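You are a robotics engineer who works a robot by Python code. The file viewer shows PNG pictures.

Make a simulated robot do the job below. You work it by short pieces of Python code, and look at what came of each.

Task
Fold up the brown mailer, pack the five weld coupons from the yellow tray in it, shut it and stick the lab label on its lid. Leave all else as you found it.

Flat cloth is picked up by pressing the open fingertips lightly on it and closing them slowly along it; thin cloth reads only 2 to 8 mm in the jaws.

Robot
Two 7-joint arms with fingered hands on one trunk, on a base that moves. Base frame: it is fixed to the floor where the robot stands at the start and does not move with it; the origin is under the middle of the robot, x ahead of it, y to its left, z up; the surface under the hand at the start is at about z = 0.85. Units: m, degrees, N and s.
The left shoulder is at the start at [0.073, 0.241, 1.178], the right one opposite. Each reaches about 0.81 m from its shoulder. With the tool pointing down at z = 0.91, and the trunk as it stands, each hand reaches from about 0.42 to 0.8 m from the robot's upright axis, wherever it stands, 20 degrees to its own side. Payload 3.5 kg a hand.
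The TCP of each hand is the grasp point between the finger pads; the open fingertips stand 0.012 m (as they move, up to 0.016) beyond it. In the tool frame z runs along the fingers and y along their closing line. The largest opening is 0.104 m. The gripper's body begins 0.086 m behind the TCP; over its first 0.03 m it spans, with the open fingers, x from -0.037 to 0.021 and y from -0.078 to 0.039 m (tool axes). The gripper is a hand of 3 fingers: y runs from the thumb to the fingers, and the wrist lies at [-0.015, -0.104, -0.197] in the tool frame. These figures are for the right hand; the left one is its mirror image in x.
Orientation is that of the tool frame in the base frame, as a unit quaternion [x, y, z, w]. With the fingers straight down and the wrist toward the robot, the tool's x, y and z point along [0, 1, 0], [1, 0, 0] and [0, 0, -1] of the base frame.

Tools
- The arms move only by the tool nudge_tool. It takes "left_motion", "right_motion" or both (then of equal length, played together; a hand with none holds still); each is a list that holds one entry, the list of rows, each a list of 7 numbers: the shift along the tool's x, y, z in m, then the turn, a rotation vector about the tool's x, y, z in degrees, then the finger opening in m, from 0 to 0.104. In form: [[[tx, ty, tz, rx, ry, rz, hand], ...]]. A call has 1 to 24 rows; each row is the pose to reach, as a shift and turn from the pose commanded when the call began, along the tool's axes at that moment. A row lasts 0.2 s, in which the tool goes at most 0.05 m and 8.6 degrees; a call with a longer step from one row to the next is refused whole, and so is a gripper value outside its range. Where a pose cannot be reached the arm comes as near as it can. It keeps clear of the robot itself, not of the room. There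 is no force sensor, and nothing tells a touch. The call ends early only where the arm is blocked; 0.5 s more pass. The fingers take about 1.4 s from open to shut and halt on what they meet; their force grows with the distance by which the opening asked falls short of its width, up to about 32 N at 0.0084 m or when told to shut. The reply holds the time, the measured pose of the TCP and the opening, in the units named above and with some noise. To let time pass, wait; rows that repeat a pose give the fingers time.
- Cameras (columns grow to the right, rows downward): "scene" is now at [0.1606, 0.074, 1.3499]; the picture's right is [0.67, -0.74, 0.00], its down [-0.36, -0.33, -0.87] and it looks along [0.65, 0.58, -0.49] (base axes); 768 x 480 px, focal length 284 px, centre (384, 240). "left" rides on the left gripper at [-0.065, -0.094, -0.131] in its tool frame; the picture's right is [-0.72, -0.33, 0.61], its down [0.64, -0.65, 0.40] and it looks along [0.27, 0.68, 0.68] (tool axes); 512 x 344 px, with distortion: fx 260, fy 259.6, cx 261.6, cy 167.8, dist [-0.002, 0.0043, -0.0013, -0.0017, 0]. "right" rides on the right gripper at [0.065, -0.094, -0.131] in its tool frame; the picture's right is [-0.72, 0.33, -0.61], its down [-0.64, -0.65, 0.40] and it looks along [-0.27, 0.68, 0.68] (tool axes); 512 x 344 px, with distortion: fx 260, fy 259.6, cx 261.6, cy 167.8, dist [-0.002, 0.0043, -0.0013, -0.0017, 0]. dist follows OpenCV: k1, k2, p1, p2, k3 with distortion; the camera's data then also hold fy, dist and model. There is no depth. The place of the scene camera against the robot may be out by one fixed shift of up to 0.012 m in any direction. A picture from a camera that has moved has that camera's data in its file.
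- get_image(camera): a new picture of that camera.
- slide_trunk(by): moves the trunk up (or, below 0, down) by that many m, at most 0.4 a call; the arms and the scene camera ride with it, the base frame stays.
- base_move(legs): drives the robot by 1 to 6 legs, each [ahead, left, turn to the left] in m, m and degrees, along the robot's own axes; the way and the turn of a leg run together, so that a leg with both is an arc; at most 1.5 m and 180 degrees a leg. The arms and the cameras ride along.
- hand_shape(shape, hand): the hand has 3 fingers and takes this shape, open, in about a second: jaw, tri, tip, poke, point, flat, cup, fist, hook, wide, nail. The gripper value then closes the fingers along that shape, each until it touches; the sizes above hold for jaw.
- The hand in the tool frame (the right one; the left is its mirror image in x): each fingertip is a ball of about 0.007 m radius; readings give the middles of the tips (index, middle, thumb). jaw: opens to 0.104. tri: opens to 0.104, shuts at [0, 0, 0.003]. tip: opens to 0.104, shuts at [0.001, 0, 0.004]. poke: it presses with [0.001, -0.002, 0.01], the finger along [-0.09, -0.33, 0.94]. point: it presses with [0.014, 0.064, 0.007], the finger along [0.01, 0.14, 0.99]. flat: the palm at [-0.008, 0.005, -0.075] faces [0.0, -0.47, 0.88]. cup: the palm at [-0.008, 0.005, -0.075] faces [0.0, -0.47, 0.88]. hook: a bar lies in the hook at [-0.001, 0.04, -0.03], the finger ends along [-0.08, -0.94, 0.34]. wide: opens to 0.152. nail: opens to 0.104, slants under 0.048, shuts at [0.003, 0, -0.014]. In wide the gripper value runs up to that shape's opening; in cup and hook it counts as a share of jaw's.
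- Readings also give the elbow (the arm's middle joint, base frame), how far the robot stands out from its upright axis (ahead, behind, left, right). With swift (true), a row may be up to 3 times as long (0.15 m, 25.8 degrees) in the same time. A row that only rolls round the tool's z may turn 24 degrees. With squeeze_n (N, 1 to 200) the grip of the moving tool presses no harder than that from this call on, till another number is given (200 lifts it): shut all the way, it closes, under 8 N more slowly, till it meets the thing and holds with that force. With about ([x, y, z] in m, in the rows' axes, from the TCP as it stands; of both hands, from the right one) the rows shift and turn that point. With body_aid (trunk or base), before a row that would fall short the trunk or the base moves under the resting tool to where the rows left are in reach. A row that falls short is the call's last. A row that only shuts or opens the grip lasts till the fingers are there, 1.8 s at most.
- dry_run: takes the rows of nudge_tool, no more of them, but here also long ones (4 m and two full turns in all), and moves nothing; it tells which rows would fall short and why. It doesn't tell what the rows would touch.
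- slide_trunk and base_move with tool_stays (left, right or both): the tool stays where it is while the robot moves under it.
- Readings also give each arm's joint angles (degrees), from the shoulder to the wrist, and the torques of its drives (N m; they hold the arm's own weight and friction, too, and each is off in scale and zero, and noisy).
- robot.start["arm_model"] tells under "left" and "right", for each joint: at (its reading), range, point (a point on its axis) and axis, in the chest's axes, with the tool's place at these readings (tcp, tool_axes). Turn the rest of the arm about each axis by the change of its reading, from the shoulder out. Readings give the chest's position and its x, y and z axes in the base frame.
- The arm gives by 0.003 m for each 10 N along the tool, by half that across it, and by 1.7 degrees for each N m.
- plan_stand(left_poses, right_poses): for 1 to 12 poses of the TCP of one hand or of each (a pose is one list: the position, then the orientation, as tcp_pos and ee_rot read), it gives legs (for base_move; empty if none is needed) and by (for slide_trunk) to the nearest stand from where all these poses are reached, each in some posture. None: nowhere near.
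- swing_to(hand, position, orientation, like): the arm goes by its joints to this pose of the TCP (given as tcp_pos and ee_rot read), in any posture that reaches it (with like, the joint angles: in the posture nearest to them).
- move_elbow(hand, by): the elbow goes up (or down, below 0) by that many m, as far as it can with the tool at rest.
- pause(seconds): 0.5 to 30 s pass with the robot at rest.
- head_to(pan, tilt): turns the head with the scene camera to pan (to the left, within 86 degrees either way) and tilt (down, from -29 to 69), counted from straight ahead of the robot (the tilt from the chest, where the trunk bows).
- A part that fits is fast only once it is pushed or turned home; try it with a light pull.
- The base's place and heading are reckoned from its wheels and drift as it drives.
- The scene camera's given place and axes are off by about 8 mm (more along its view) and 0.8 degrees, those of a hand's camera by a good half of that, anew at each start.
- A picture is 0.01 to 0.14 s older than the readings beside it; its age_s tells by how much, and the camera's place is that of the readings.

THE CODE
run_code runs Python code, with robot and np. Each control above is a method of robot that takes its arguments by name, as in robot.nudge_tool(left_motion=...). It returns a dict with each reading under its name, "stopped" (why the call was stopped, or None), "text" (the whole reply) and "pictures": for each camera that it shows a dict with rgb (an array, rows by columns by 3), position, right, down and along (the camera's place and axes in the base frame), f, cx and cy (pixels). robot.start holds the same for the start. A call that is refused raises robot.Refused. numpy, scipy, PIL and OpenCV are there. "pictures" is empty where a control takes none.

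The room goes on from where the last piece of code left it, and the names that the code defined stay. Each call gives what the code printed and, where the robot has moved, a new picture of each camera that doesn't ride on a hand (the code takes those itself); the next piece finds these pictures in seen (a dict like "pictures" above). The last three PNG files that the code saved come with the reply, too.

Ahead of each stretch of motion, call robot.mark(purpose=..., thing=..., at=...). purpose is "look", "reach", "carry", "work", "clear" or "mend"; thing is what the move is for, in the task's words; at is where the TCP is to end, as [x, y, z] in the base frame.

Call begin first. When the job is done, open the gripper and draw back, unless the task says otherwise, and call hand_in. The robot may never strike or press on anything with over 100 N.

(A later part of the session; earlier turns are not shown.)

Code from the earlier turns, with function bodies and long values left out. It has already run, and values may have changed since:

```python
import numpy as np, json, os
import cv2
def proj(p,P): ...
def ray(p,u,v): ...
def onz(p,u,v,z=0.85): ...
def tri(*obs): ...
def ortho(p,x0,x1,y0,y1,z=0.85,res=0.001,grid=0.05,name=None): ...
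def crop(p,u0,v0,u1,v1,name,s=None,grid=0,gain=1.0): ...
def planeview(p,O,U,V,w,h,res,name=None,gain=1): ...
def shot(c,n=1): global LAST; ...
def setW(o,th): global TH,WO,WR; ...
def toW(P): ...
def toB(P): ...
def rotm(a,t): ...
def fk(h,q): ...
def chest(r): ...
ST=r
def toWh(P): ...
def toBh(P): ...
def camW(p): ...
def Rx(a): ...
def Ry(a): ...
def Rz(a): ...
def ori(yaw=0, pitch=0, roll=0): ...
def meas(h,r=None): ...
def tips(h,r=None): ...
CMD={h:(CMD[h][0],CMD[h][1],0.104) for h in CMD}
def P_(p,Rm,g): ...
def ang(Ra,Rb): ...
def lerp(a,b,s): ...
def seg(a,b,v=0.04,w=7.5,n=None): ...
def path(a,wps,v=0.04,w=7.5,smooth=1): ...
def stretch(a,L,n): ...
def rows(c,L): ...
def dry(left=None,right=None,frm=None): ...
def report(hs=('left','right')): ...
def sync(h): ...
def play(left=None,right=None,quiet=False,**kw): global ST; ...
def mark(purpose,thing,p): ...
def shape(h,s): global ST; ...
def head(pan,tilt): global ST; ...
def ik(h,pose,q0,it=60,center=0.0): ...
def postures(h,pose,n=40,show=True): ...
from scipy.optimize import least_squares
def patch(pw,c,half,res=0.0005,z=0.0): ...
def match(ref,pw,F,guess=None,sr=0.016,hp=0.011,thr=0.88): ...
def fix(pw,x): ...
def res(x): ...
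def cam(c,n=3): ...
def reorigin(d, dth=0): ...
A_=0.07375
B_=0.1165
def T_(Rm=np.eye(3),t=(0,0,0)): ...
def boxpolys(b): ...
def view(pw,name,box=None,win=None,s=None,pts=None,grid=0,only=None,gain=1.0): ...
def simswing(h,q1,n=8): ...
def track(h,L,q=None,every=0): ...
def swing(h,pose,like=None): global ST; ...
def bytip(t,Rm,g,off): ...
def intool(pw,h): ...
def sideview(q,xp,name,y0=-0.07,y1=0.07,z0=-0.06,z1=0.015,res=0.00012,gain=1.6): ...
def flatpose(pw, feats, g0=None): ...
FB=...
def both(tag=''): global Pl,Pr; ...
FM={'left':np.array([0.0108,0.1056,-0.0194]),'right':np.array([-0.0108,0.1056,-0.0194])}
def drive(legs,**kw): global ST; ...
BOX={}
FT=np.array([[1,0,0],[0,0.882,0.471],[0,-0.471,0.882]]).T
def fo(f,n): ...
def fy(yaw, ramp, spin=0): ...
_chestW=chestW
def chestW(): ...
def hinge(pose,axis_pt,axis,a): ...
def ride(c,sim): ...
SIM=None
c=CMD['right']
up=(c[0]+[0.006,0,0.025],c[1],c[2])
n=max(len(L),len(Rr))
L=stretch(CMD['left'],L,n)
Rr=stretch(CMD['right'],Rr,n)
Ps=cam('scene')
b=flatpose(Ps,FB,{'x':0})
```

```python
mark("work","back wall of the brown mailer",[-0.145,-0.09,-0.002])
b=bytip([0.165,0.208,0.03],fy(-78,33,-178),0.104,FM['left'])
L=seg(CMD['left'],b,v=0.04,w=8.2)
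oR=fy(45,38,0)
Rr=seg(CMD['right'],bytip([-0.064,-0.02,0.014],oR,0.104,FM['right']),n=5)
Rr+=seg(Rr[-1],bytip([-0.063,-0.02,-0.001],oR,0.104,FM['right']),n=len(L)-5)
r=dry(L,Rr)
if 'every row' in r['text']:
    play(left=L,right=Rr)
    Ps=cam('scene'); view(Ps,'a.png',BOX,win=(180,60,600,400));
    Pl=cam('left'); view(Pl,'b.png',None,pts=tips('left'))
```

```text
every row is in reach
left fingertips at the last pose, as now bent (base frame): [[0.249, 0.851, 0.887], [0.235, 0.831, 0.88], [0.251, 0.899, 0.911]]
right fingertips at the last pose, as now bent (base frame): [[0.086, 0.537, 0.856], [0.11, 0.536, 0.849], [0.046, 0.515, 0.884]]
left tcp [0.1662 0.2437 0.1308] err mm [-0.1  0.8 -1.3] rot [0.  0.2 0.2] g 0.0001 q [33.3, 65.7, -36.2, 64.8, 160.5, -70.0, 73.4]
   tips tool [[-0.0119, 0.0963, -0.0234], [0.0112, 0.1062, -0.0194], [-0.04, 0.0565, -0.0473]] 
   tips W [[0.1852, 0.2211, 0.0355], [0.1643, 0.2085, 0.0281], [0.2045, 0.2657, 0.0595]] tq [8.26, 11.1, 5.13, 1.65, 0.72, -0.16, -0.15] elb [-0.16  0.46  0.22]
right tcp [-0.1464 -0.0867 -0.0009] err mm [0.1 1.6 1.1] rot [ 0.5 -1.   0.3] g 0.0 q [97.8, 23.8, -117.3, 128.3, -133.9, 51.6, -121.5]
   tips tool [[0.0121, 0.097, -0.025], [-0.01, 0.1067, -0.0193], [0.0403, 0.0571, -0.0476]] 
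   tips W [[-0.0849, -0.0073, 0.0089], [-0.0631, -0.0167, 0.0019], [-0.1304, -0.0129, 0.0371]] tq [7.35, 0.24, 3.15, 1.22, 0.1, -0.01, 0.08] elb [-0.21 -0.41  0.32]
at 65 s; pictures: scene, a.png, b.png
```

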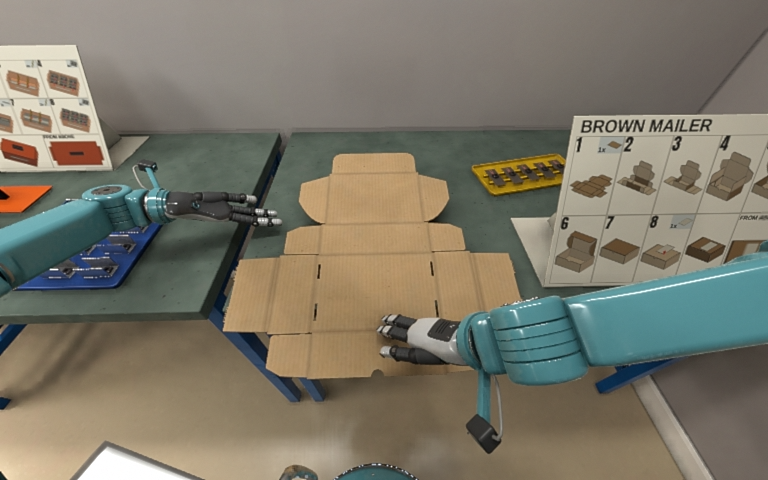

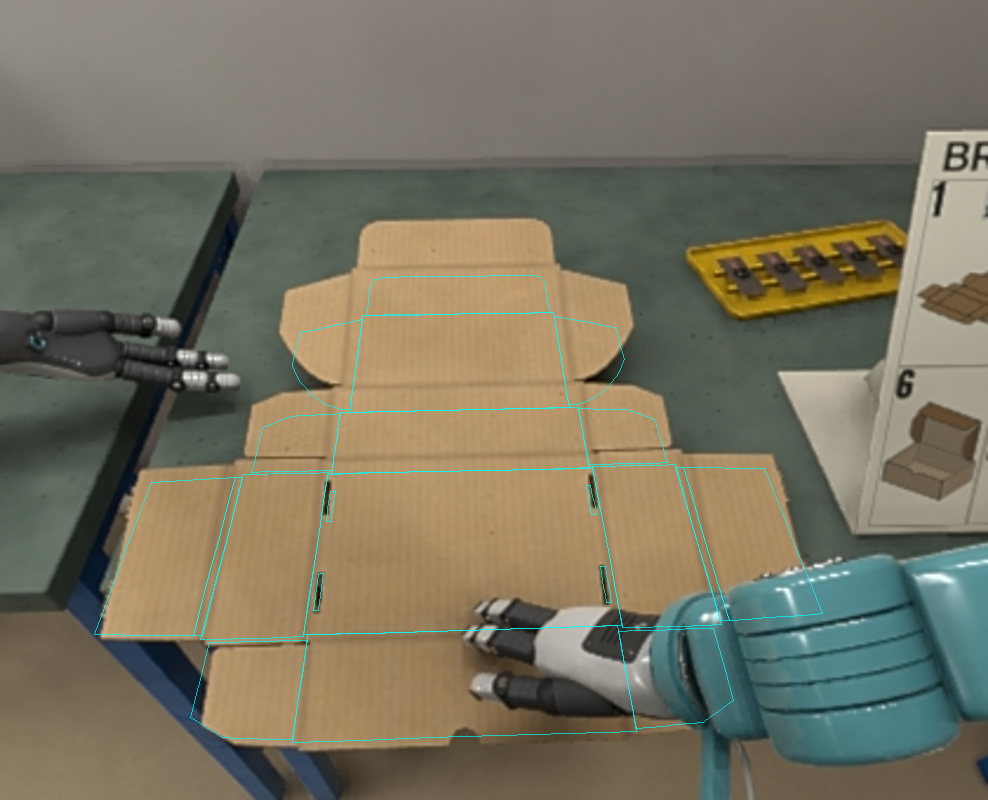

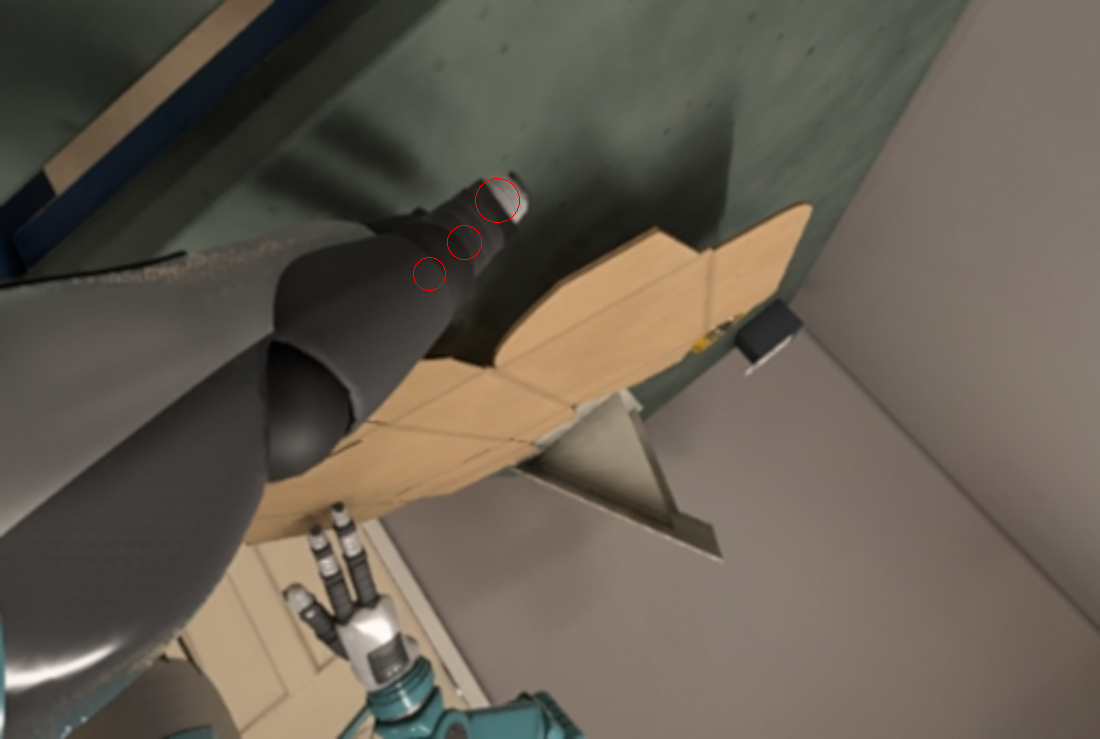

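```python
_bp=boxpolys
FULC=-0.036
def boxpolys(b):
    out=_bp(b); t=b.get('tilt',0.0); rl=b.get('roll',0.0)
    if t:
        c=np.array([b.get('fx',FULC),0,0]); M=Ry(-t); out={k:(P-c)@M.T+c for k,P in out.items()}
    if rl:
        c=np.array([0,b.get('y',0)-np.sign(rl)*B_,0]); M=Rx(rl); out={k:(P-c)@M.T+c for k,P in out.items()}
    return out
from matplotlib.path import Path as MPath
```

```text
Traceback (most recent call last):
  File "code39", line 11, in <module>
    from matplotlib.path import Path as MPath
ModuleNotFoundError: No module named 'matplotlib'
at 65 s; pictures: none, as the robot has not moved
```

```python
def samples(polys,step=0.008,only=None):
    S=[]
    for n,P in polys.items():
        if only and not any(n.startswith(o) for o in only): continue
        for i in range(len(P)):
            l=np.linalg.norm(P[(i+1)%len(P)]-P[i])
            if l<0.009: continue
            k=max(1,int(l/step))
            for s in (np.arange(k)+0.5)/k: S.append((n,i,s))
    return S
def spos(polys,S):
    A=np.array([polys[n][i] for n,i,s in S]); B=np.array([polys[n][(i+1)%len(polys[n])] for n,i,s in S]); s=np.array([x[2] for x in S])[:,None]
    return A+(B-A)*s,(B-A)/np.linalg.norm(B-A,axis=1)[:,None]
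def visible(polys,X,o):
    vis=np.ones(len(X),bool); D=X-o; L=np.linalg.norm(D,axis=1)
    for n,P in polys.items():
        if n.startswith('slot'): continue
        nn=np.cross(P[1]-P[0],P[-1]-P[0]); nn/=np.linalg.norm(nn)
        t=((P[0]-o)@nn)/(D@nn+1e-12); H=o+D*t[:,None]; c=P.mean(0); ins=(t>0)&((1-t)*L>0.004)
        for a,b in zip(P,np.roll(P,-1,0)):
            m=np.cross(nn,b-a); m/=np.linalg.norm(m); m*=np.sign((c-a)@m); ins&=((H-a)@m>0.0005)
        vis&=~ins
    return vis
def brown(rgb):
    a=rgb.astype(np.float32); s=a.sum(2)+1
    r,g,b=a[...,0]/s,a[...,1]/s,a[...,2]/s
    return ((r-g>0.035)&(g-b>0.035)&(b>0.14)&(s>70))
def fit(cams,box,keys,rad=(6,4,2.5,2),only=None,prior=None,show=True):
    box=dict(box); sc={k:(0.001 if k in('x','y','z') else 1.0) for k in keys}
    pre=[]
    for pw in cams:
        im=cv2.GaussianBlur(np.log(pw['rgb'].astype(np.float32)+8),(0,0),0.7)
        pre.append((im,cv2.dilate(brown(pw['rgb']).astype(np.uint8),np.ones((3,3)))))
    b0=dict(box)
    for rr in rad:
        polys=boxpolys(box); S=samples(polys,only=only); X,T=spos(polys,S); obs=[]
        for pw,(im,br) in zip(cams,pre):
            uv=proj(pw,X); t=proj(pw,X+T*0.002)-uv; nn=np.c_[-t[:,1],t[:,0]]/np.linalg.norm(t,axis=1)[:,None]
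            ok=visible(polys,X,pw['position'])&np.isfinite(uv).all(1)&np.isfinite(nn).all(1)
            uv=np.nan_to_num(uv);nn=np.nan_to_num(nn)
            ok&=(uv[:,0]>rr+2)&(uv[:,1]>rr+2)&(uv[:,0]<im.shape[1]-rr-2)&(uv[:,1]<im.shape[0]-rr-2)
            ds=np.arange(-rr-.5,rr+.51,0.25); G=np.clip(uv[:,None]+nn[:,None]*ds[None,:,None]-0.5,-5,2000).astype(np.float32)
            V=cv2.remap(im,G[...,0],G[...,1],cv2.INTER_LINEAR); Bm=cv2.remap(br,G[...,0],G[...,1],cv2.INTER_NEAREST)
            g=np.linalg.norm(V[:,4:]-V[:,:-4],axis=2)*Bm[:,2:-2]; k=g.argmax(1); gm=g.max(1)
            ok&=(gm>0.07)&(k>0)&(k<g.shape[1]-1)
            obs.append((np.where(ok)[0],(uv+nn*ds[2:-2][k][:,None])[ok],nn[ok],np.minimum(gm[ok]/0.2,1)))
        def f(x):
            b=dict(box); b.update({k:v*sc[k] for k,v in zip(keys,x)}); X,_=spos(boxpolys(b),S)
            r=[np.nan_to_num(((proj(pw,X[i])-uv)*nn).sum(1))*w for pw,(i,uv,nn,w) in zip(cams,obs)]
            return np.concatenate(r+[np.array([(v-b0.get(k,0)/sc[k])*0.03 for k,v in zip(keys,x)])])
        s=least_squares(f,[box.get(k,0)/sc[k] for k in keys],loss='cauchy',f_scale=max(0.6,rr/4),diff_step=None,max_nfev=15)
        box.update({k:float(v*sc[k]) for k,v in zip(keys,s.x)})
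    if show: print({k:round(box[k],4 if sc[k]<1 else 1) for k in keys},'n',[len(o[0]) for o in obs],'med',round(float(np.median(np.abs(s.fun))),2))
    return box
b=dict(BOX); b['tilt']=12
b=fit([Ps,Pl],b,['tilt','B','lid'],rad=(8,6,4,2.5))
view(Ps,'a.png',b,win=(180,60,600,400)); view(Pl,'b.png',b)
print({k:np.round(v,3).tolist() for k,v in boxpolys(b).items() if k in('dL','eBL')})
```

```text
{'tilt': 12.3, 'B': 0.2, 'lid': -1.0} n [657, 264] med 0.55
{'eBL': [[0.074, 0.11, 0.025], [0.141, 0.109, 0.04], [0.139, 0.155, 0.039], [0.126, 0.179, 0.036], [0.075, 0.18, 0.025]], 'dL': [[0.146, 0.1, 0.041], [0.277, 0.099, 0.067], [0.257, 0.164, 0.063], [0.207, 0.164, 0.053], [0.19, 0.157, 0.05], [0.166, 0.14, 0.045], [0.153, 0.124, 0.042], [0.146, 0.108, 0.041]]}
at 65 s; pictures: a.png, b.png
```

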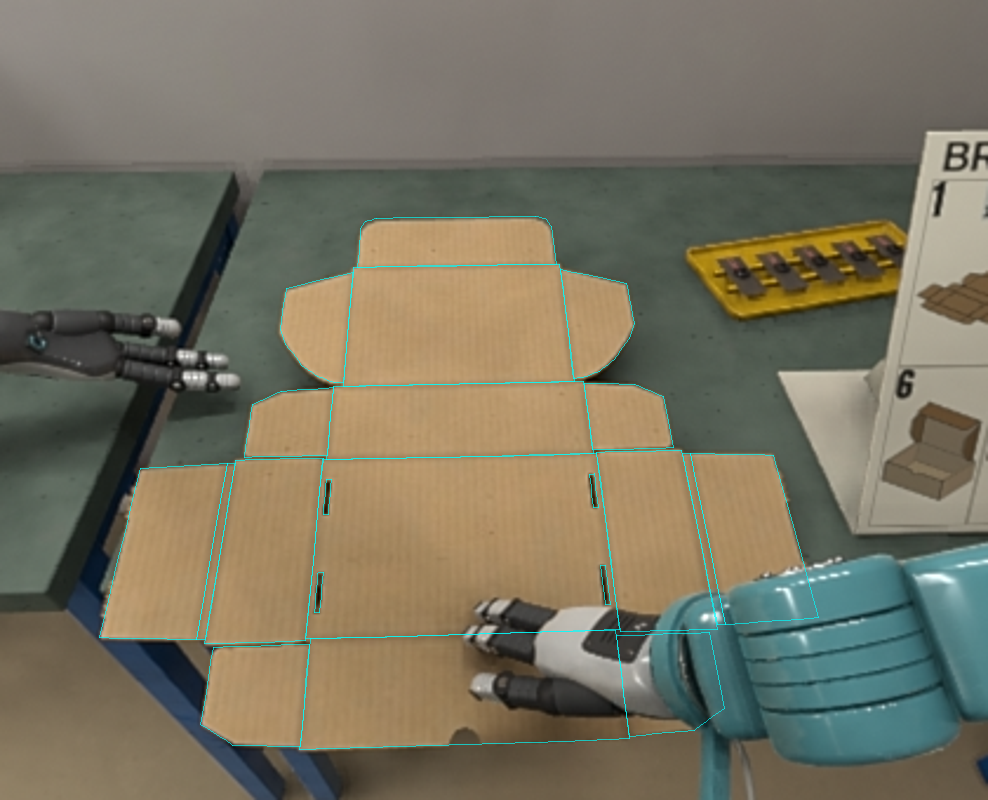

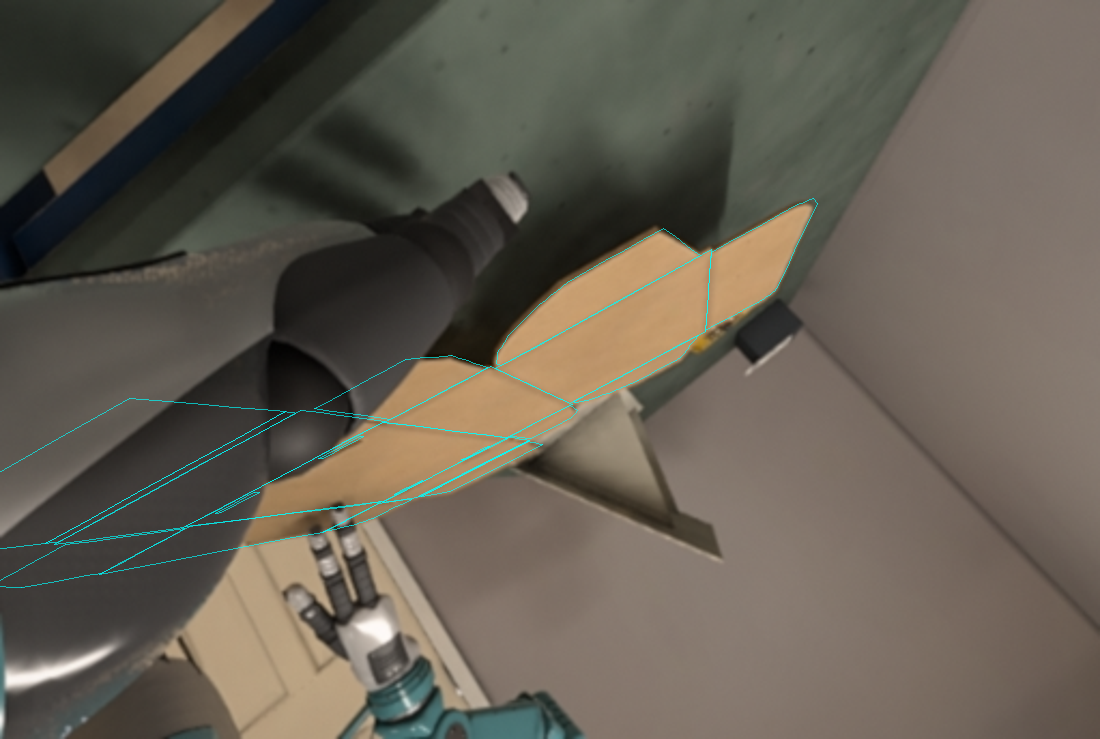

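```python
mark("work","back wall of the brown mailer",[0.17,0.12,0.115])
Rr=seg(CMD['right'],bytip([-0.0625,-0.02,-0.0045],oR,0.104,FM['right']),n=3)
L=seg(CMD['left'],bytip([0.165,0.19,0.022],fy(-79,32,-178),0.104,FM['left']),n=3)
L+=seg(L[-1],bytip([0.168,0.085,0.016],fy(-82,30,-178),0.104,FM['left']),n=7)
r=dry(L,Rr)
if 'every row' in r['text']:
    play(left=L,right=Rr)
    Ps=cam('scene'); Pl=cam('left'); b['tilt']=18
    b=fit([Ps,Pl],b,['tilt','B','lid','dL'],rad=(8,6,4,2.5))
    view(Ps,'a.png',b,win=(180,60,600,400)); view(Pl,'b.png',b,pts=tips('left'))
```

```text
every row is in reach
left fingertips at the last pose, as now bent (base frame): [[0.3, 0.738, 0.872], [0.284, 0.718, 0.866], [0.304, 0.787, 0.895]]
right fingertips at the last pose, as now bent (base frame): [[0.086, 0.537, 0.852], [0.11, 0.536, 0.846], [0.047, 0.515, 0.881]]
left tcp [0.1714 0.1271 0.1158] err mm [ 0.5  2.1 -0.4] rot [-0.1  0.2  0.3] g 0.0001 q [33.2, 47.0, -23.5, 68.7, 138.7, -65.8, 83.7]
   tips tool [[-0.0119, 0.0963, -0.0234], [0.0112, 0.1062, -0.0194], [-0.04, 0.0565, -0.0473]] 
   tips W [[0.1896, 0.098, 0.0221], [0.168, 0.0865, 0.0152], [0.2116, 0.1425, 0.0439]] tq [8.99, 8.35, 4.43, 3.48, 0.7, -0.06, -0.1] elb [-0.14  0.4   0.15]
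right tcp [-0.1449 -0.0864 -0.002 ] err mm [1.2 1.9 3.5] rot [ 0.4 -0.9  0.4] g 0.0 q [97.6, 23.7, -117.4, 128.0, -134.1, 51.5, -121.6]
   tips tool [[0.0121, 0.097, -0.025], [-0.0101, 0.1063, -0.0191], [0.0403, 0.0571, -0.0476]] 
   tips W [[-0.0835, -0.0068, 0.0076], [-0.0619, -0.0166, 0.0004], [-0.1289, -0.0125, 0.0359]] tq [7.2, 0.48, 3.3, 0.15, 0.08, 0.1, 0.08] elb [-0.21 -0.41  0.32]
{'tilt': 20.8, 'B': -5.3, 'lid': 4.6, 'dL': 7.6} n [577, 160] med 0.57
at 67 s; pictures: scene, a.png, b.png
```

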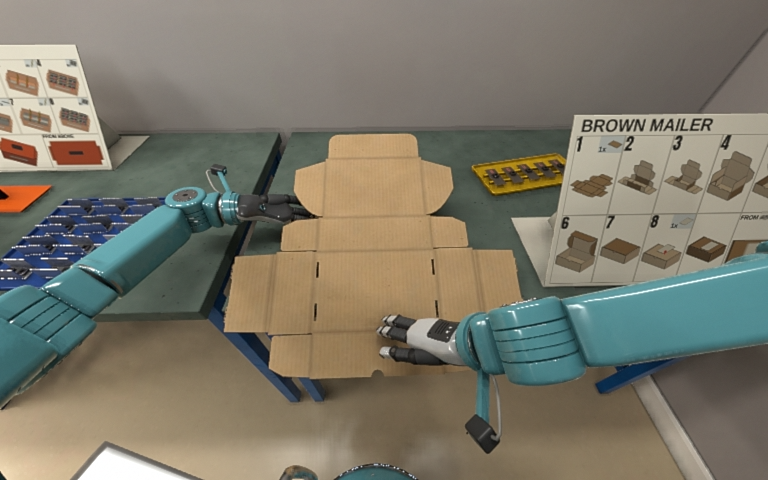

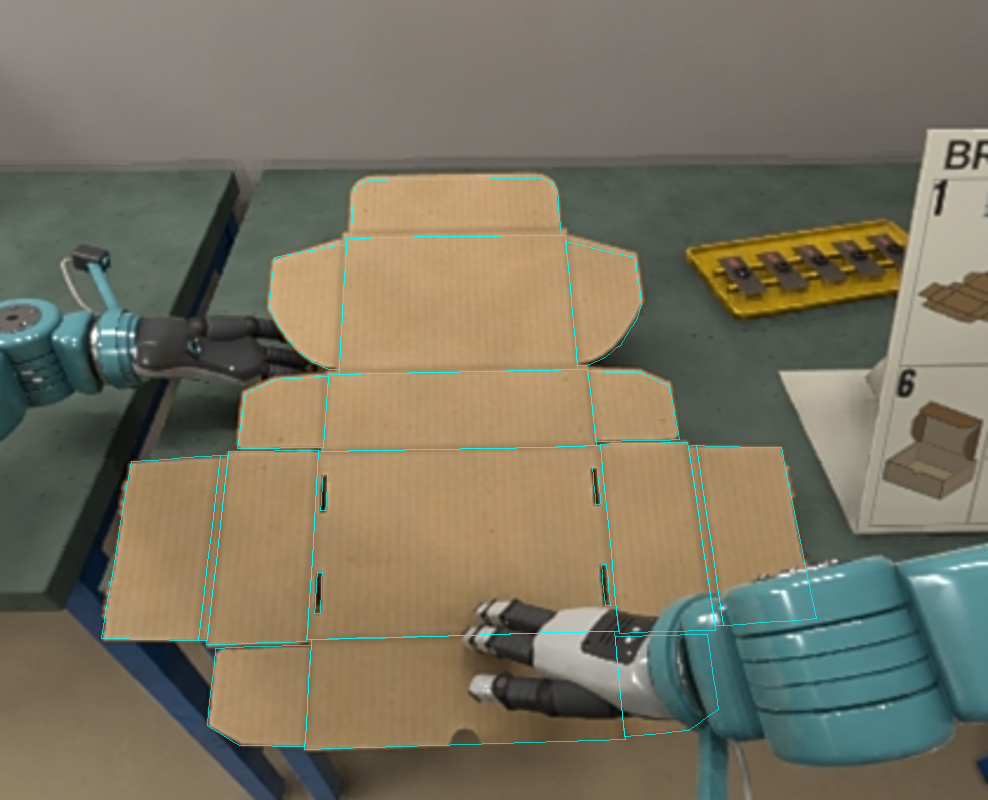

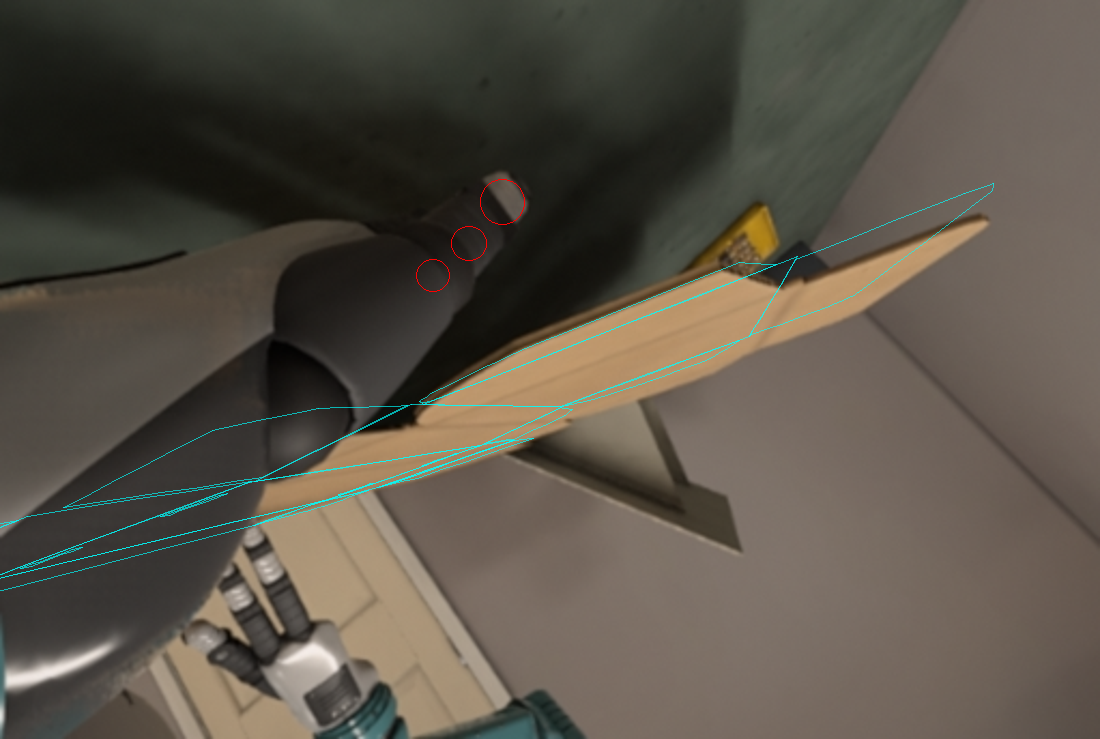

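```python
mark("work","back wall of the brown mailer",[0.15,0.16,0.13])
L=seg(CMD['left'],bytip([0.163,0.083,0.056],fy(-84,15,-160),0.104,FM['left']),n=4)
oR=fy(30,33,0)
Rr=[CMD['right']]*3
Rr+=path(CMD['right'],[bytip([-0.055,-0.02,0.022],fy(42,37),0.104,FM['right']),bytip([0.025,-0.01,0.045],oR,0.104,FM['right'])],v=0.022)
Rr+=seg(Rr[-1],bytip([0.03,-0.01,0.001],oR,0.104,FM['right']),n=6)
track('right',Rr)
r=dry(L,Rr)
if 'every row' in r['text']:
    play(left=L,right=Rr)
    Ps=cam('scene'); Pl=cam('left')
    view(Ps,'a.png',BOX,win=(180,20,600,400),only=['base','slot','F','o','i']); view(Pl,'b.png',None,pts=tips('left'))
```

```text
right end [  94   15 -112  114 -136   55 -110] worst 0.0001 margin 15.3 elb [-0.19 -0.37  0.3 ] wr [-0.14 -0.11  0.2 ]
every row is in reach
left fingertips at the last pose, as now bent (base frame): [[0.295, 0.732, 0.916], [0.281, 0.714, 0.906], [0.299, 0.782, 0.936]]
right fingertips at the last pose, as now bent (base frame): [[0.169, 0.587, 0.857], [0.192, 0.579, 0.85], [0.124, 0.574, 0.882]]
left tcp [0.144  0.1479 0.1411] err mm [ 0.3  2.6 -0.9] rot [0.2 0.5 0.4] g 0.096 q [37.7, 39.8, -18.1, 53.3, 142.6, -87.4, 60.9]
   tips tool [[-0.0127, 0.0963, -0.0249], [0.0108, 0.1072, -0.021], [-0.0422, 0.0565, -0.0472]] 
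   tips W [[0.1843, 0.0969, 0.0647], [0.1638, 0.086, 0.0526], [0.2077, 0.1414, 0.0854]] tq [11.77, 7.51, 4.23, 4.55, 1.37, -0.43, -0.22] elb [-0.12  0.37  0.14]
right tcp [-0.0666 -0.0534 -0.0051] err mm [1.3 0.7 4.2] rot [ 0.8 -1.8 -0. ] g 0.0 q [92.7, 16.3, -111.7, 115.1, -139.3, 55.6, -109.4]
   tips tool [[0.0121, 0.097, -0.025], [-0.0108, 0.1092, -0.0237], [0.0403, 0.0571, -0.0476]] 
   tips W [[0.0123, 0.0062, 0.0148], [0.0343, -0.0076, 0.0129], [-0.0353, 0.0114, 0.0394]] tq [5.81, -0.63, 2.36, 0.67, 0.63, -0.1, -0.01] elb [-0.19 -0.37  0.29]
at 71 s; pictures: scene, a.png, b.png
```

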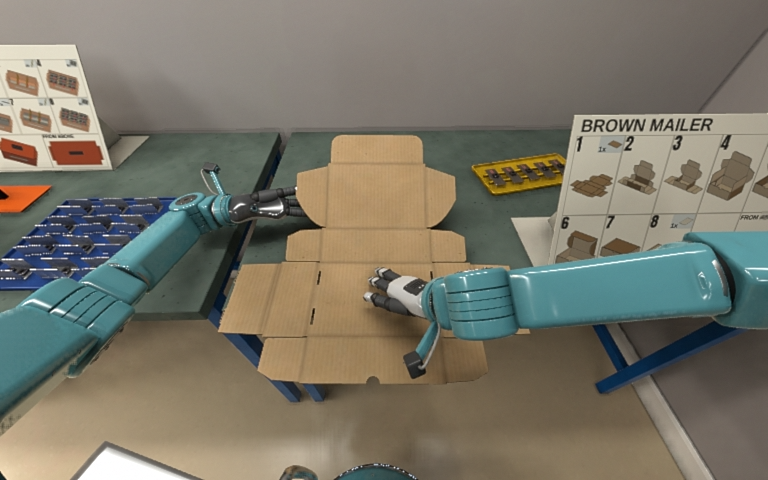

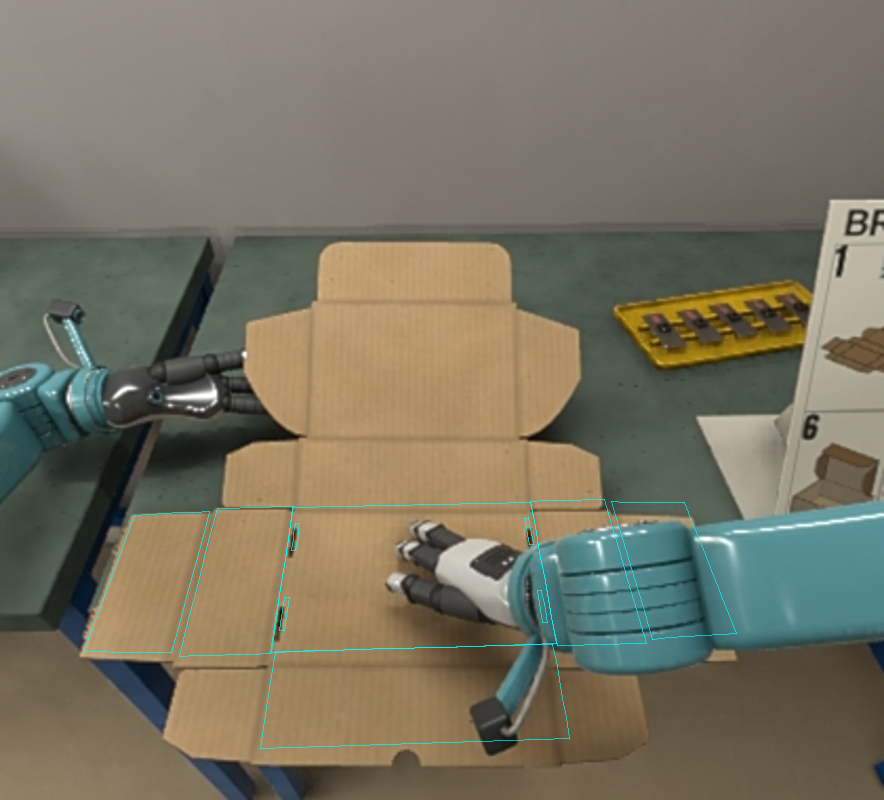

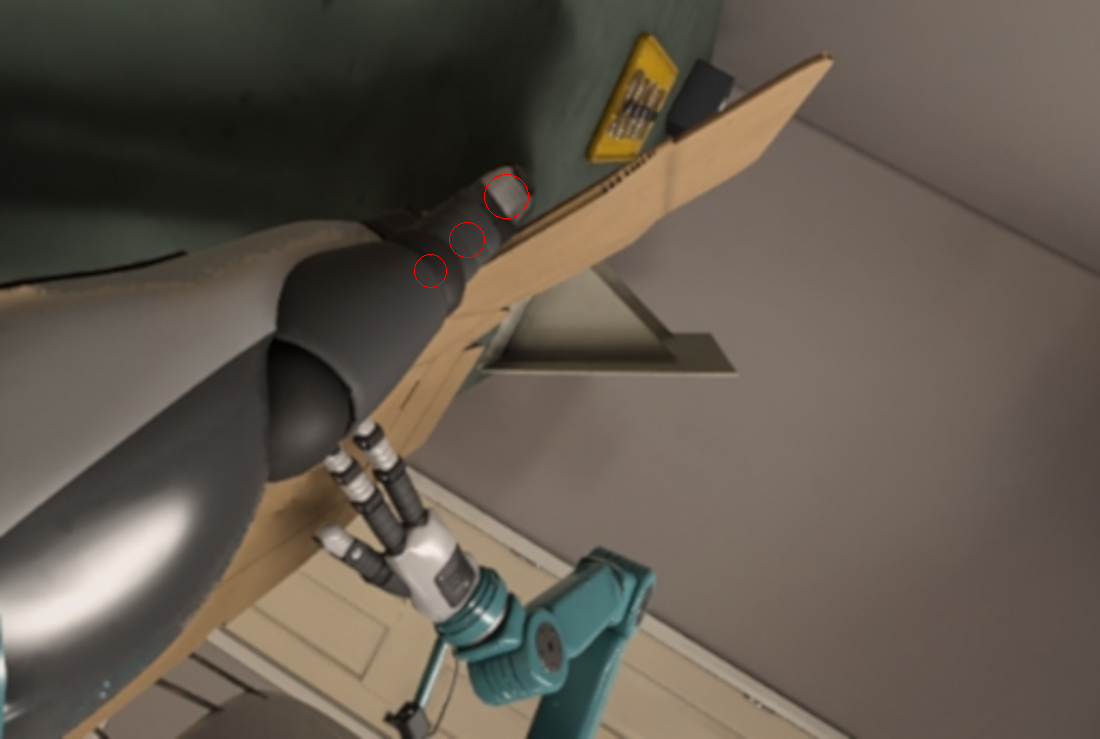

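```python
b=dict(x=-0.008,y=-0.004,yaw=-1.2,B=32,lid=0,tilt=2)
b=fit([Ps],b,['x','y','yaw','B','lid','tilt'],rad=(8,6,4,2.5,2))
b=fit([Ps,Pl],b,['x','y','yaw','B','lid','tilt','dL'],rad=(4,2.5,2))
view(Ps,'a.png',b,win=(180,60,600,400)); view(Pl,'b.png',b)
```

```text
{'x': -0.0148, 'y': -0.0008, 'yaw': -2.3, 'B': 23.2, 'lid': 5.0, 'tilt': 3.4} n [593] med 0.43
{'x': -0.0149, 'y': -0.0003, 'yaw': -2.4, 'B': 21.4, 'lid': 7.0, 'tilt': 4.0, 'dL': 7.0} n [611, 248] med 0.5
at 71 s; pictures: a.png, b.png
```

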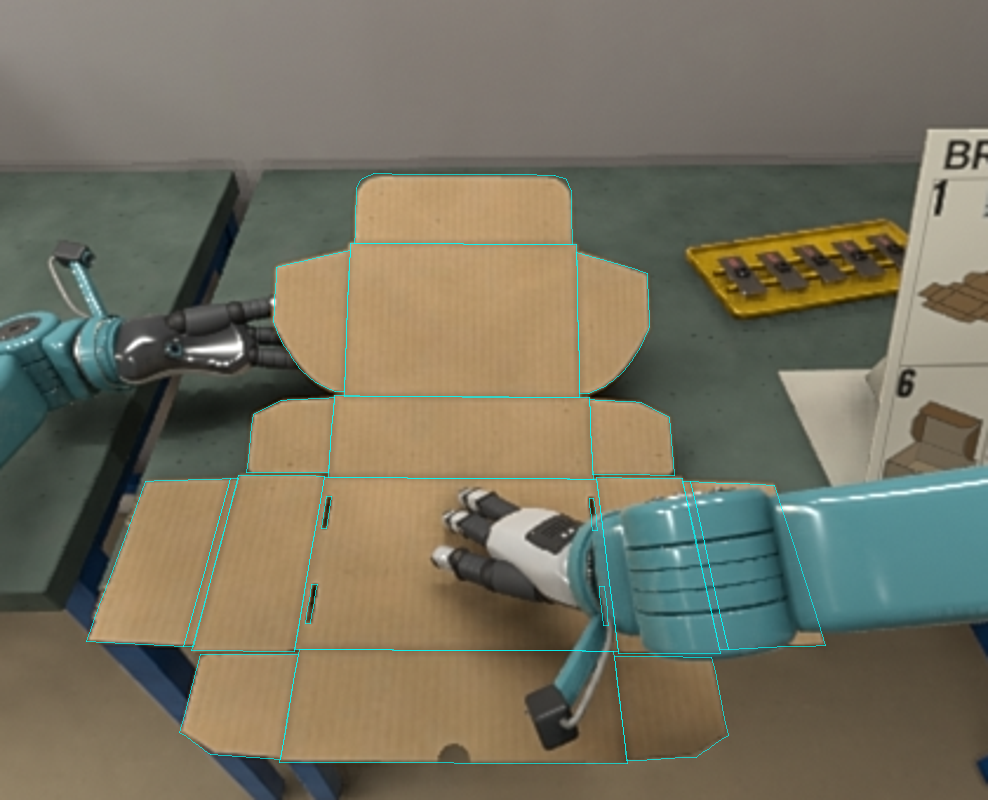

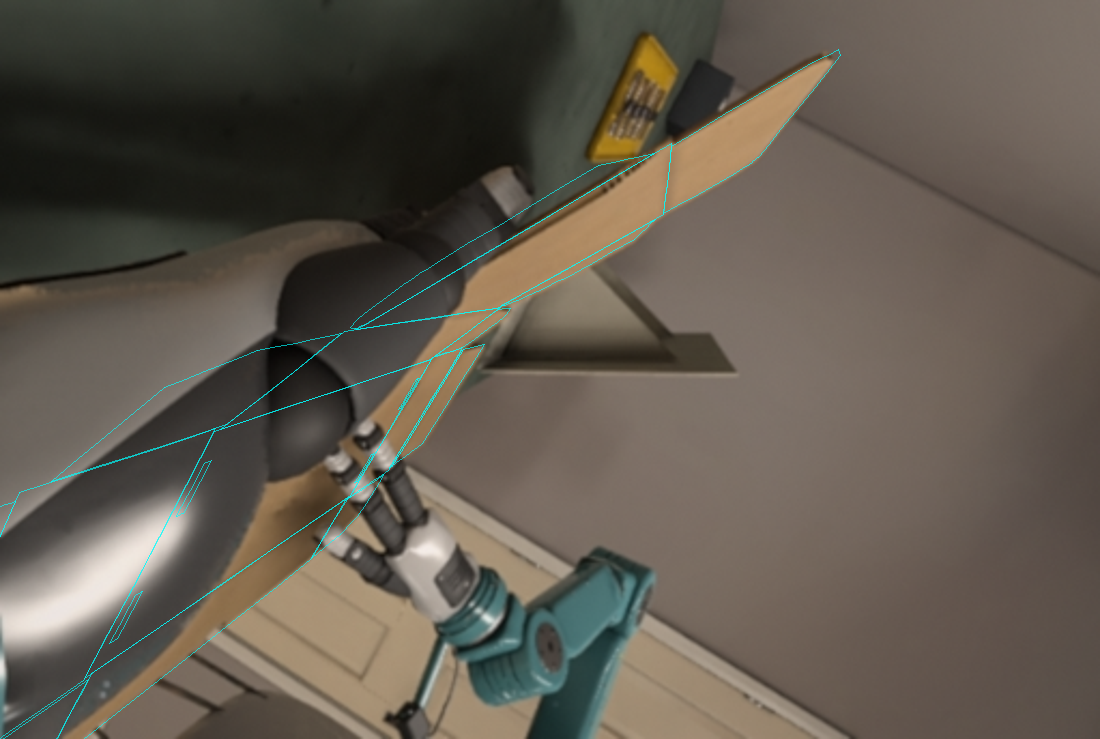

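```python
BOX=dict(b)
def bx(p,box=None):
    box=box or BOX; return Rz(box.get('yaw',0))@np.array(p,float)+[box.get('x',0),box.get('y',0),0]
def backpose(th,r=0.105,y=0.075):
    t=np.radians(th); u=np.array([np.cos(t),0,np.sin(t)]); v=np.array([-np.sin(t),0,np.cos(t)])
    yaw=np.interp(th,[28,60,90,130],[-84,-88,-92,-94]); spin=np.interp(th,[28,60,90,130],[-160,-128,-98,-65])
    return bytip(bx(np.array([A_,y,0])+r*u-0.009*v),fy(yaw,15,spin),0.104,FM['left'])
mark("work","back wall of the brown mailer",backpose(62)[0])
L=[CMD['left']]*1+[backpose(t,r=np.interp(t,[30,62],[0.112,0.10])) for t in np.arange(32,63,3)]
Rr=seg(CMD['right'],bytip([0.031,-0.01,-0.004],oR,0.104,FM['right']),n=2)
track('left',L)
r=dry(L,Rr)
if 'every row' in r['text']:
    play(left=L,right=Rr)
    Ps=cam('scene'); Pl=cam('left')
    b=dict(BOX); b.update(B=55,lid=12,tilt=1)
    b=fit([Ps],b,['x','y','yaw','B','lid','tilt'],rad=(10,8,6,4,2.5,2))
    view(Ps,'a.png',b,win=(180,20,600,400)); view(Pl,'b.png',b,pts=tips('left'))
```

```text
left end [ 38  42 -18  63 135 -96  37] worst 0.0002 margin 18.6 elb [-0.12  0.38  0.15] wr [0.15 0.34 0.12]
every row is in reach
left fingertips at the last pose, as now bent (base frame): [[0.253, 0.696, 0.954], [0.244, 0.685, 0.932], [0.254, 0.738, 0.989]]
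right fingertips at the last pose, as now bent (base frame): [[0.17, 0.587, 0.852], [0.195, 0.582, 0.85], [0.124, 0.574, 0.877]]
left tcp [0.0664 0.1375 0.1518] err mm [-0.6  1.  -0.4] rot [ 0.1 -0.   0.3] g 0.0 q [37.6, 41.6, -16.8, 63.7, 133.9, -96.5, 37.5]
   tips tool [[-0.012, 0.0967, -0.0257], [0.0107, 0.1063, -0.0225], [-0.0403, 0.057, -0.0466]] 
   tips W [[0.1308, 0.077, 0.1034], [0.1191, 0.072, 0.0821], [0.1459, 0.1148, 0.1374]] tq [11.01, 6.9, 3.39, 3.68, 1.01, -0.45, -0.17] elb [-0.13  0.38  0.14]
right tcp [-0.0638 -0.0529 -0.0079] err mm [3.2 1.2 6.4] rot [ 1.  -2.2  0.1] g 0.0 q [92.1, 16.3, -111.8, 114.5, -140.5, 55.3, -109.2]
   tips tool [[0.0121, 0.097, -0.025], [-0.0113, 0.1068, -0.0197], [0.0403, 0.0571, -0.0476]] 
   tips W [[0.0149, 0.0068, 0.0129], [0.0349, -0.0087, 0.0072], [-0.0329, 0.0118, 0.037]] tq [5.86, -0.55, 0.26, 0.48, 1.14, 0.35, -0.02] elb [-0.19 -0.37  0.29]
{'x': -0.016, 'y': -0.0012, 'yaw': -2.1, 'B': 58.4, 'lid': 5.2, 'tilt': -1.1} n [613] med 0.38
at 74 s; pictures: scene, a.png, b.png
```

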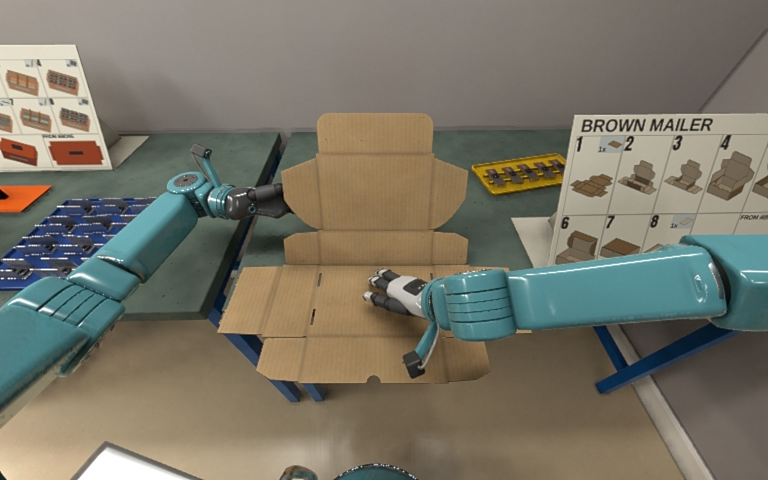

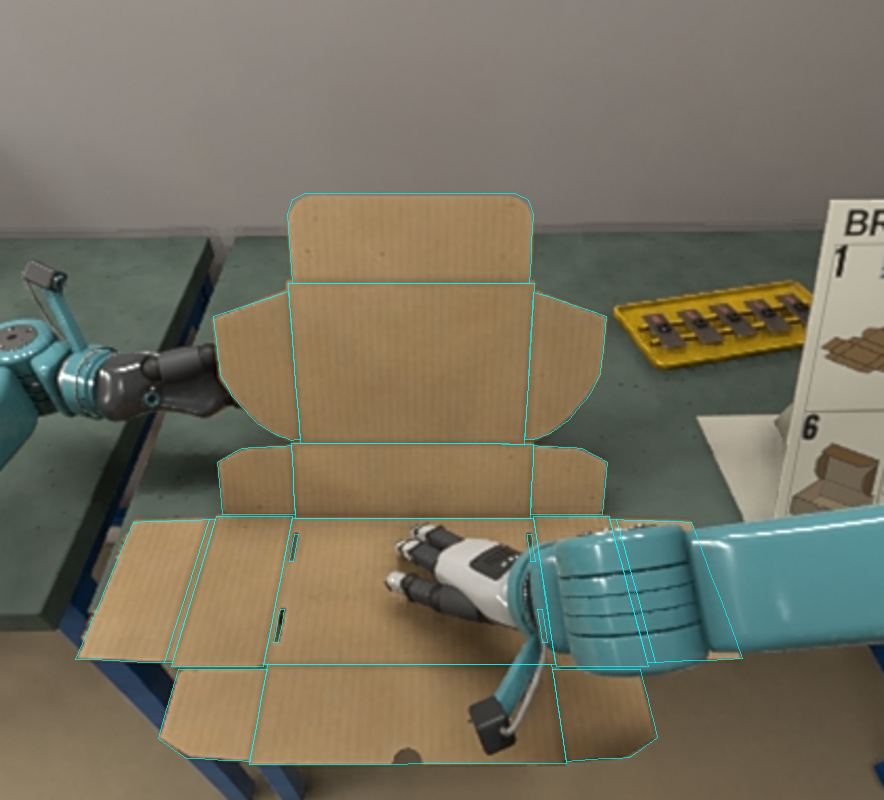

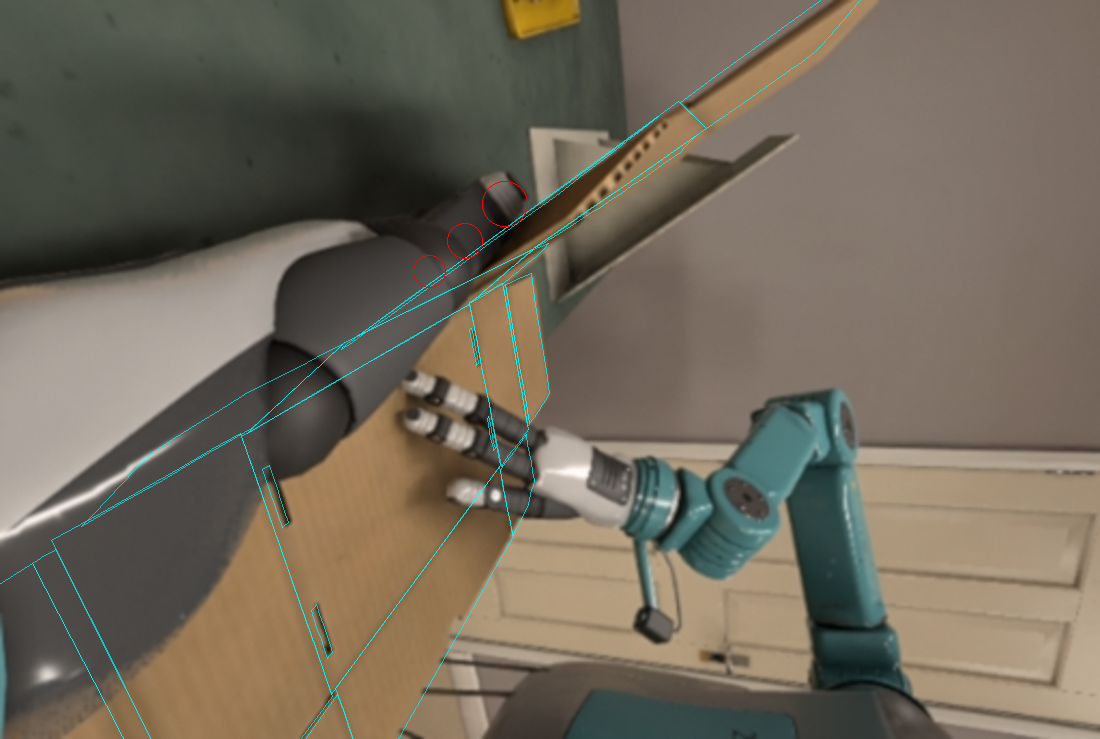

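```python
BOX=dict(b); BOX['tilt']=0
mark("work","back wall of the brown mailer",backpose(108)[0])
L=[backpose(t,r=np.interp(t,[62,108],[0.10,0.09])) for t in np.linspace(66,108,12)]
r=dry(L)
if 'every row' in r['text']:
    play(left=L)
    Ps=cam('scene'); Pl=cam('left'); Pr=cam('right')
    b=dict(BOX); b.update(B=105,lid=5)
    b=fit([Ps],b,['x','y','yaw','B','lid'],rad=(10,8,6,4,2.5,2))
    view(Ps,'a.png',b,win=(150,0,620,400)); view(Pr,'b.png',b,pts=tips('left'))
```

```text
every row is in reach
left fingertips at the last pose, as now bent (base frame): [[0.169, 0.662, 0.963], [0.174, 0.66, 0.939], [0.154, 0.696, 1.002]]
left tcp [-0.0224  0.1567  0.1128] err mm [-0.1  1.3  0. ] rot [-0.5 -0.4  0.5] g 0.0 q [27.8, 47.3, -11.9, 85.0, 123.3, -98.3, 4.9]
   tips tool [[-0.012, 0.0967, -0.0257], [0.012, 0.1071, -0.0197], [-0.0414, 0.0569, -0.0468]] 
   tips W [[0.0407, 0.0781, 0.1143], [0.0431, 0.0724, 0.0882], [0.0383, 0.1145, 0.1538]] tq [7.44, 7.72, 3.04, 2.97, 0.48, -0.44, 0.0] elb [-0.16  0.41  0.14]
{'x': -0.0155, 'y': -0.0014, 'yaw': -2.1, 'B': 104.7, 'lid': 5.1} n [548] med 0.51
at 76 s; pictures: scene, a.png, b.png
```

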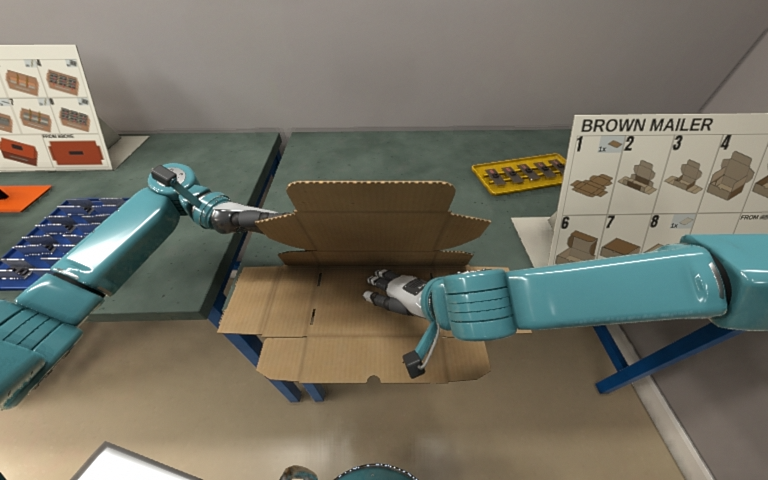

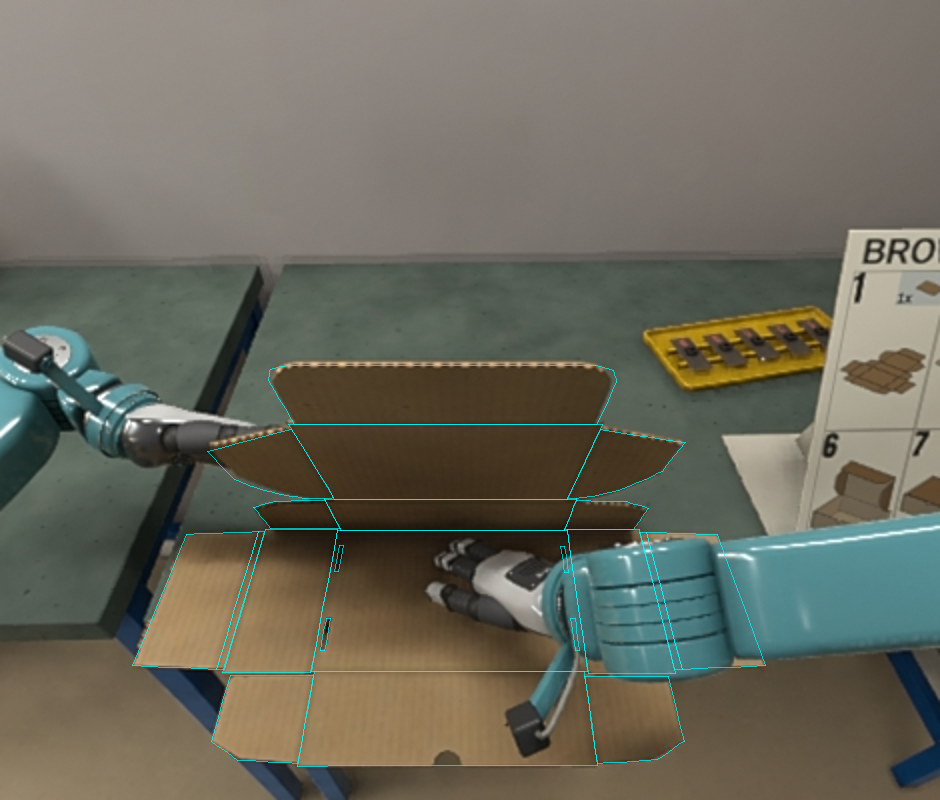

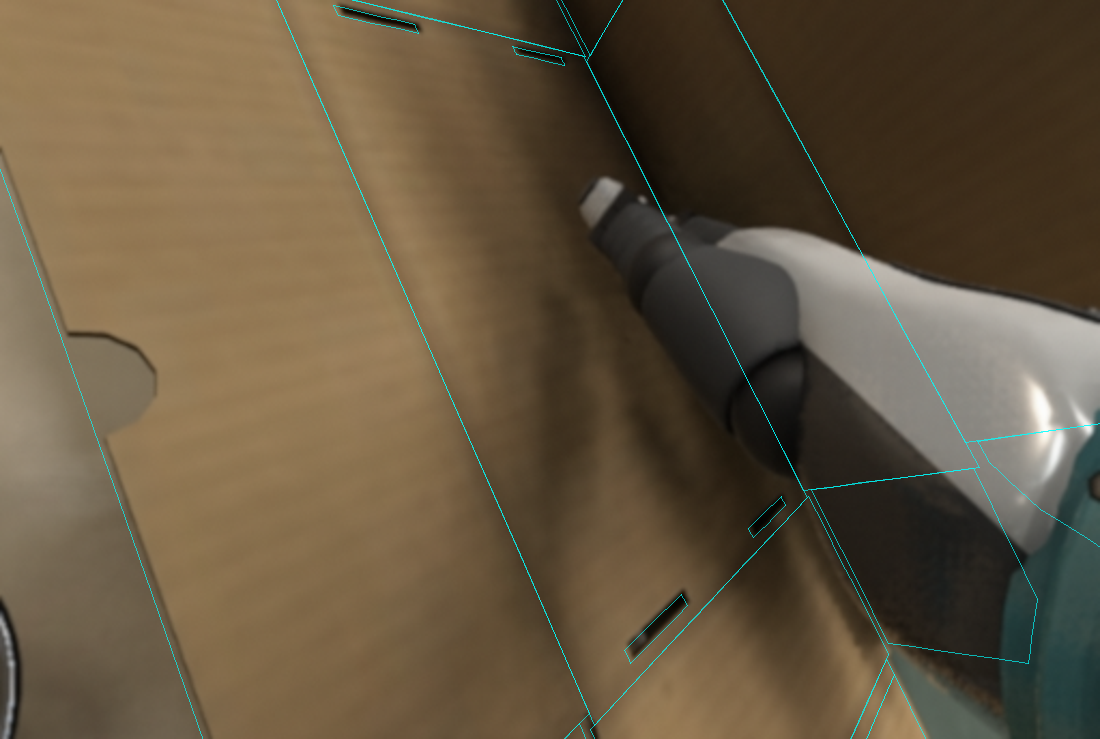

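```python
BOX=dict(b)
mark("clear","back wall of the brown mailer",backpose(76)[0])
L=[backpose(t,r=0.09) for t in np.linspace(103,76,6)]
play(left=L)
Ps=cam('scene'); Pl=cam('left'); Pr=cam('right')
best=None
b=dict(BOX); b.update(B=82,lid=2)
b=fit([Ps],b,['x','y','yaw','B','lid'],rad=(14,10,8,6,4,2.5,2))
view(Ps,'a.png',b,win=(150,0,620,400)); view(Pl,'b.png',b,pts=tips('left'))
```

```text
left tcp [0.0332 0.143  0.1402] err mm [-0.5  1.2 -0.6] rot [0.1 0.  0.1] g 0.0 q [35.8, 43.9, -17.6, 69.4, 131.8, -98.3, 26.2]
   tips tool [[-0.012, 0.0967, -0.0257], [0.0109, 0.1063, -0.0196], [-0.0402, 0.0566, -0.047]] 
   tips W [[0.101, 0.0761, 0.1072], [0.0916, 0.0705, 0.0841], [0.1115, 0.1131, 0.1443]] tq [9.89, 7.36, 3.66, 2.99, 0.89, -0.08, -0.2] elb [-0.13  0.39  0.15]
{'x': -0.0164, 'y': -0.0012, 'yaw': -2.2, 'B': 77.7, 'lid': 0.5} n [589] med 0.41
at 79 s; pictures: scene, a.png, b.png
```

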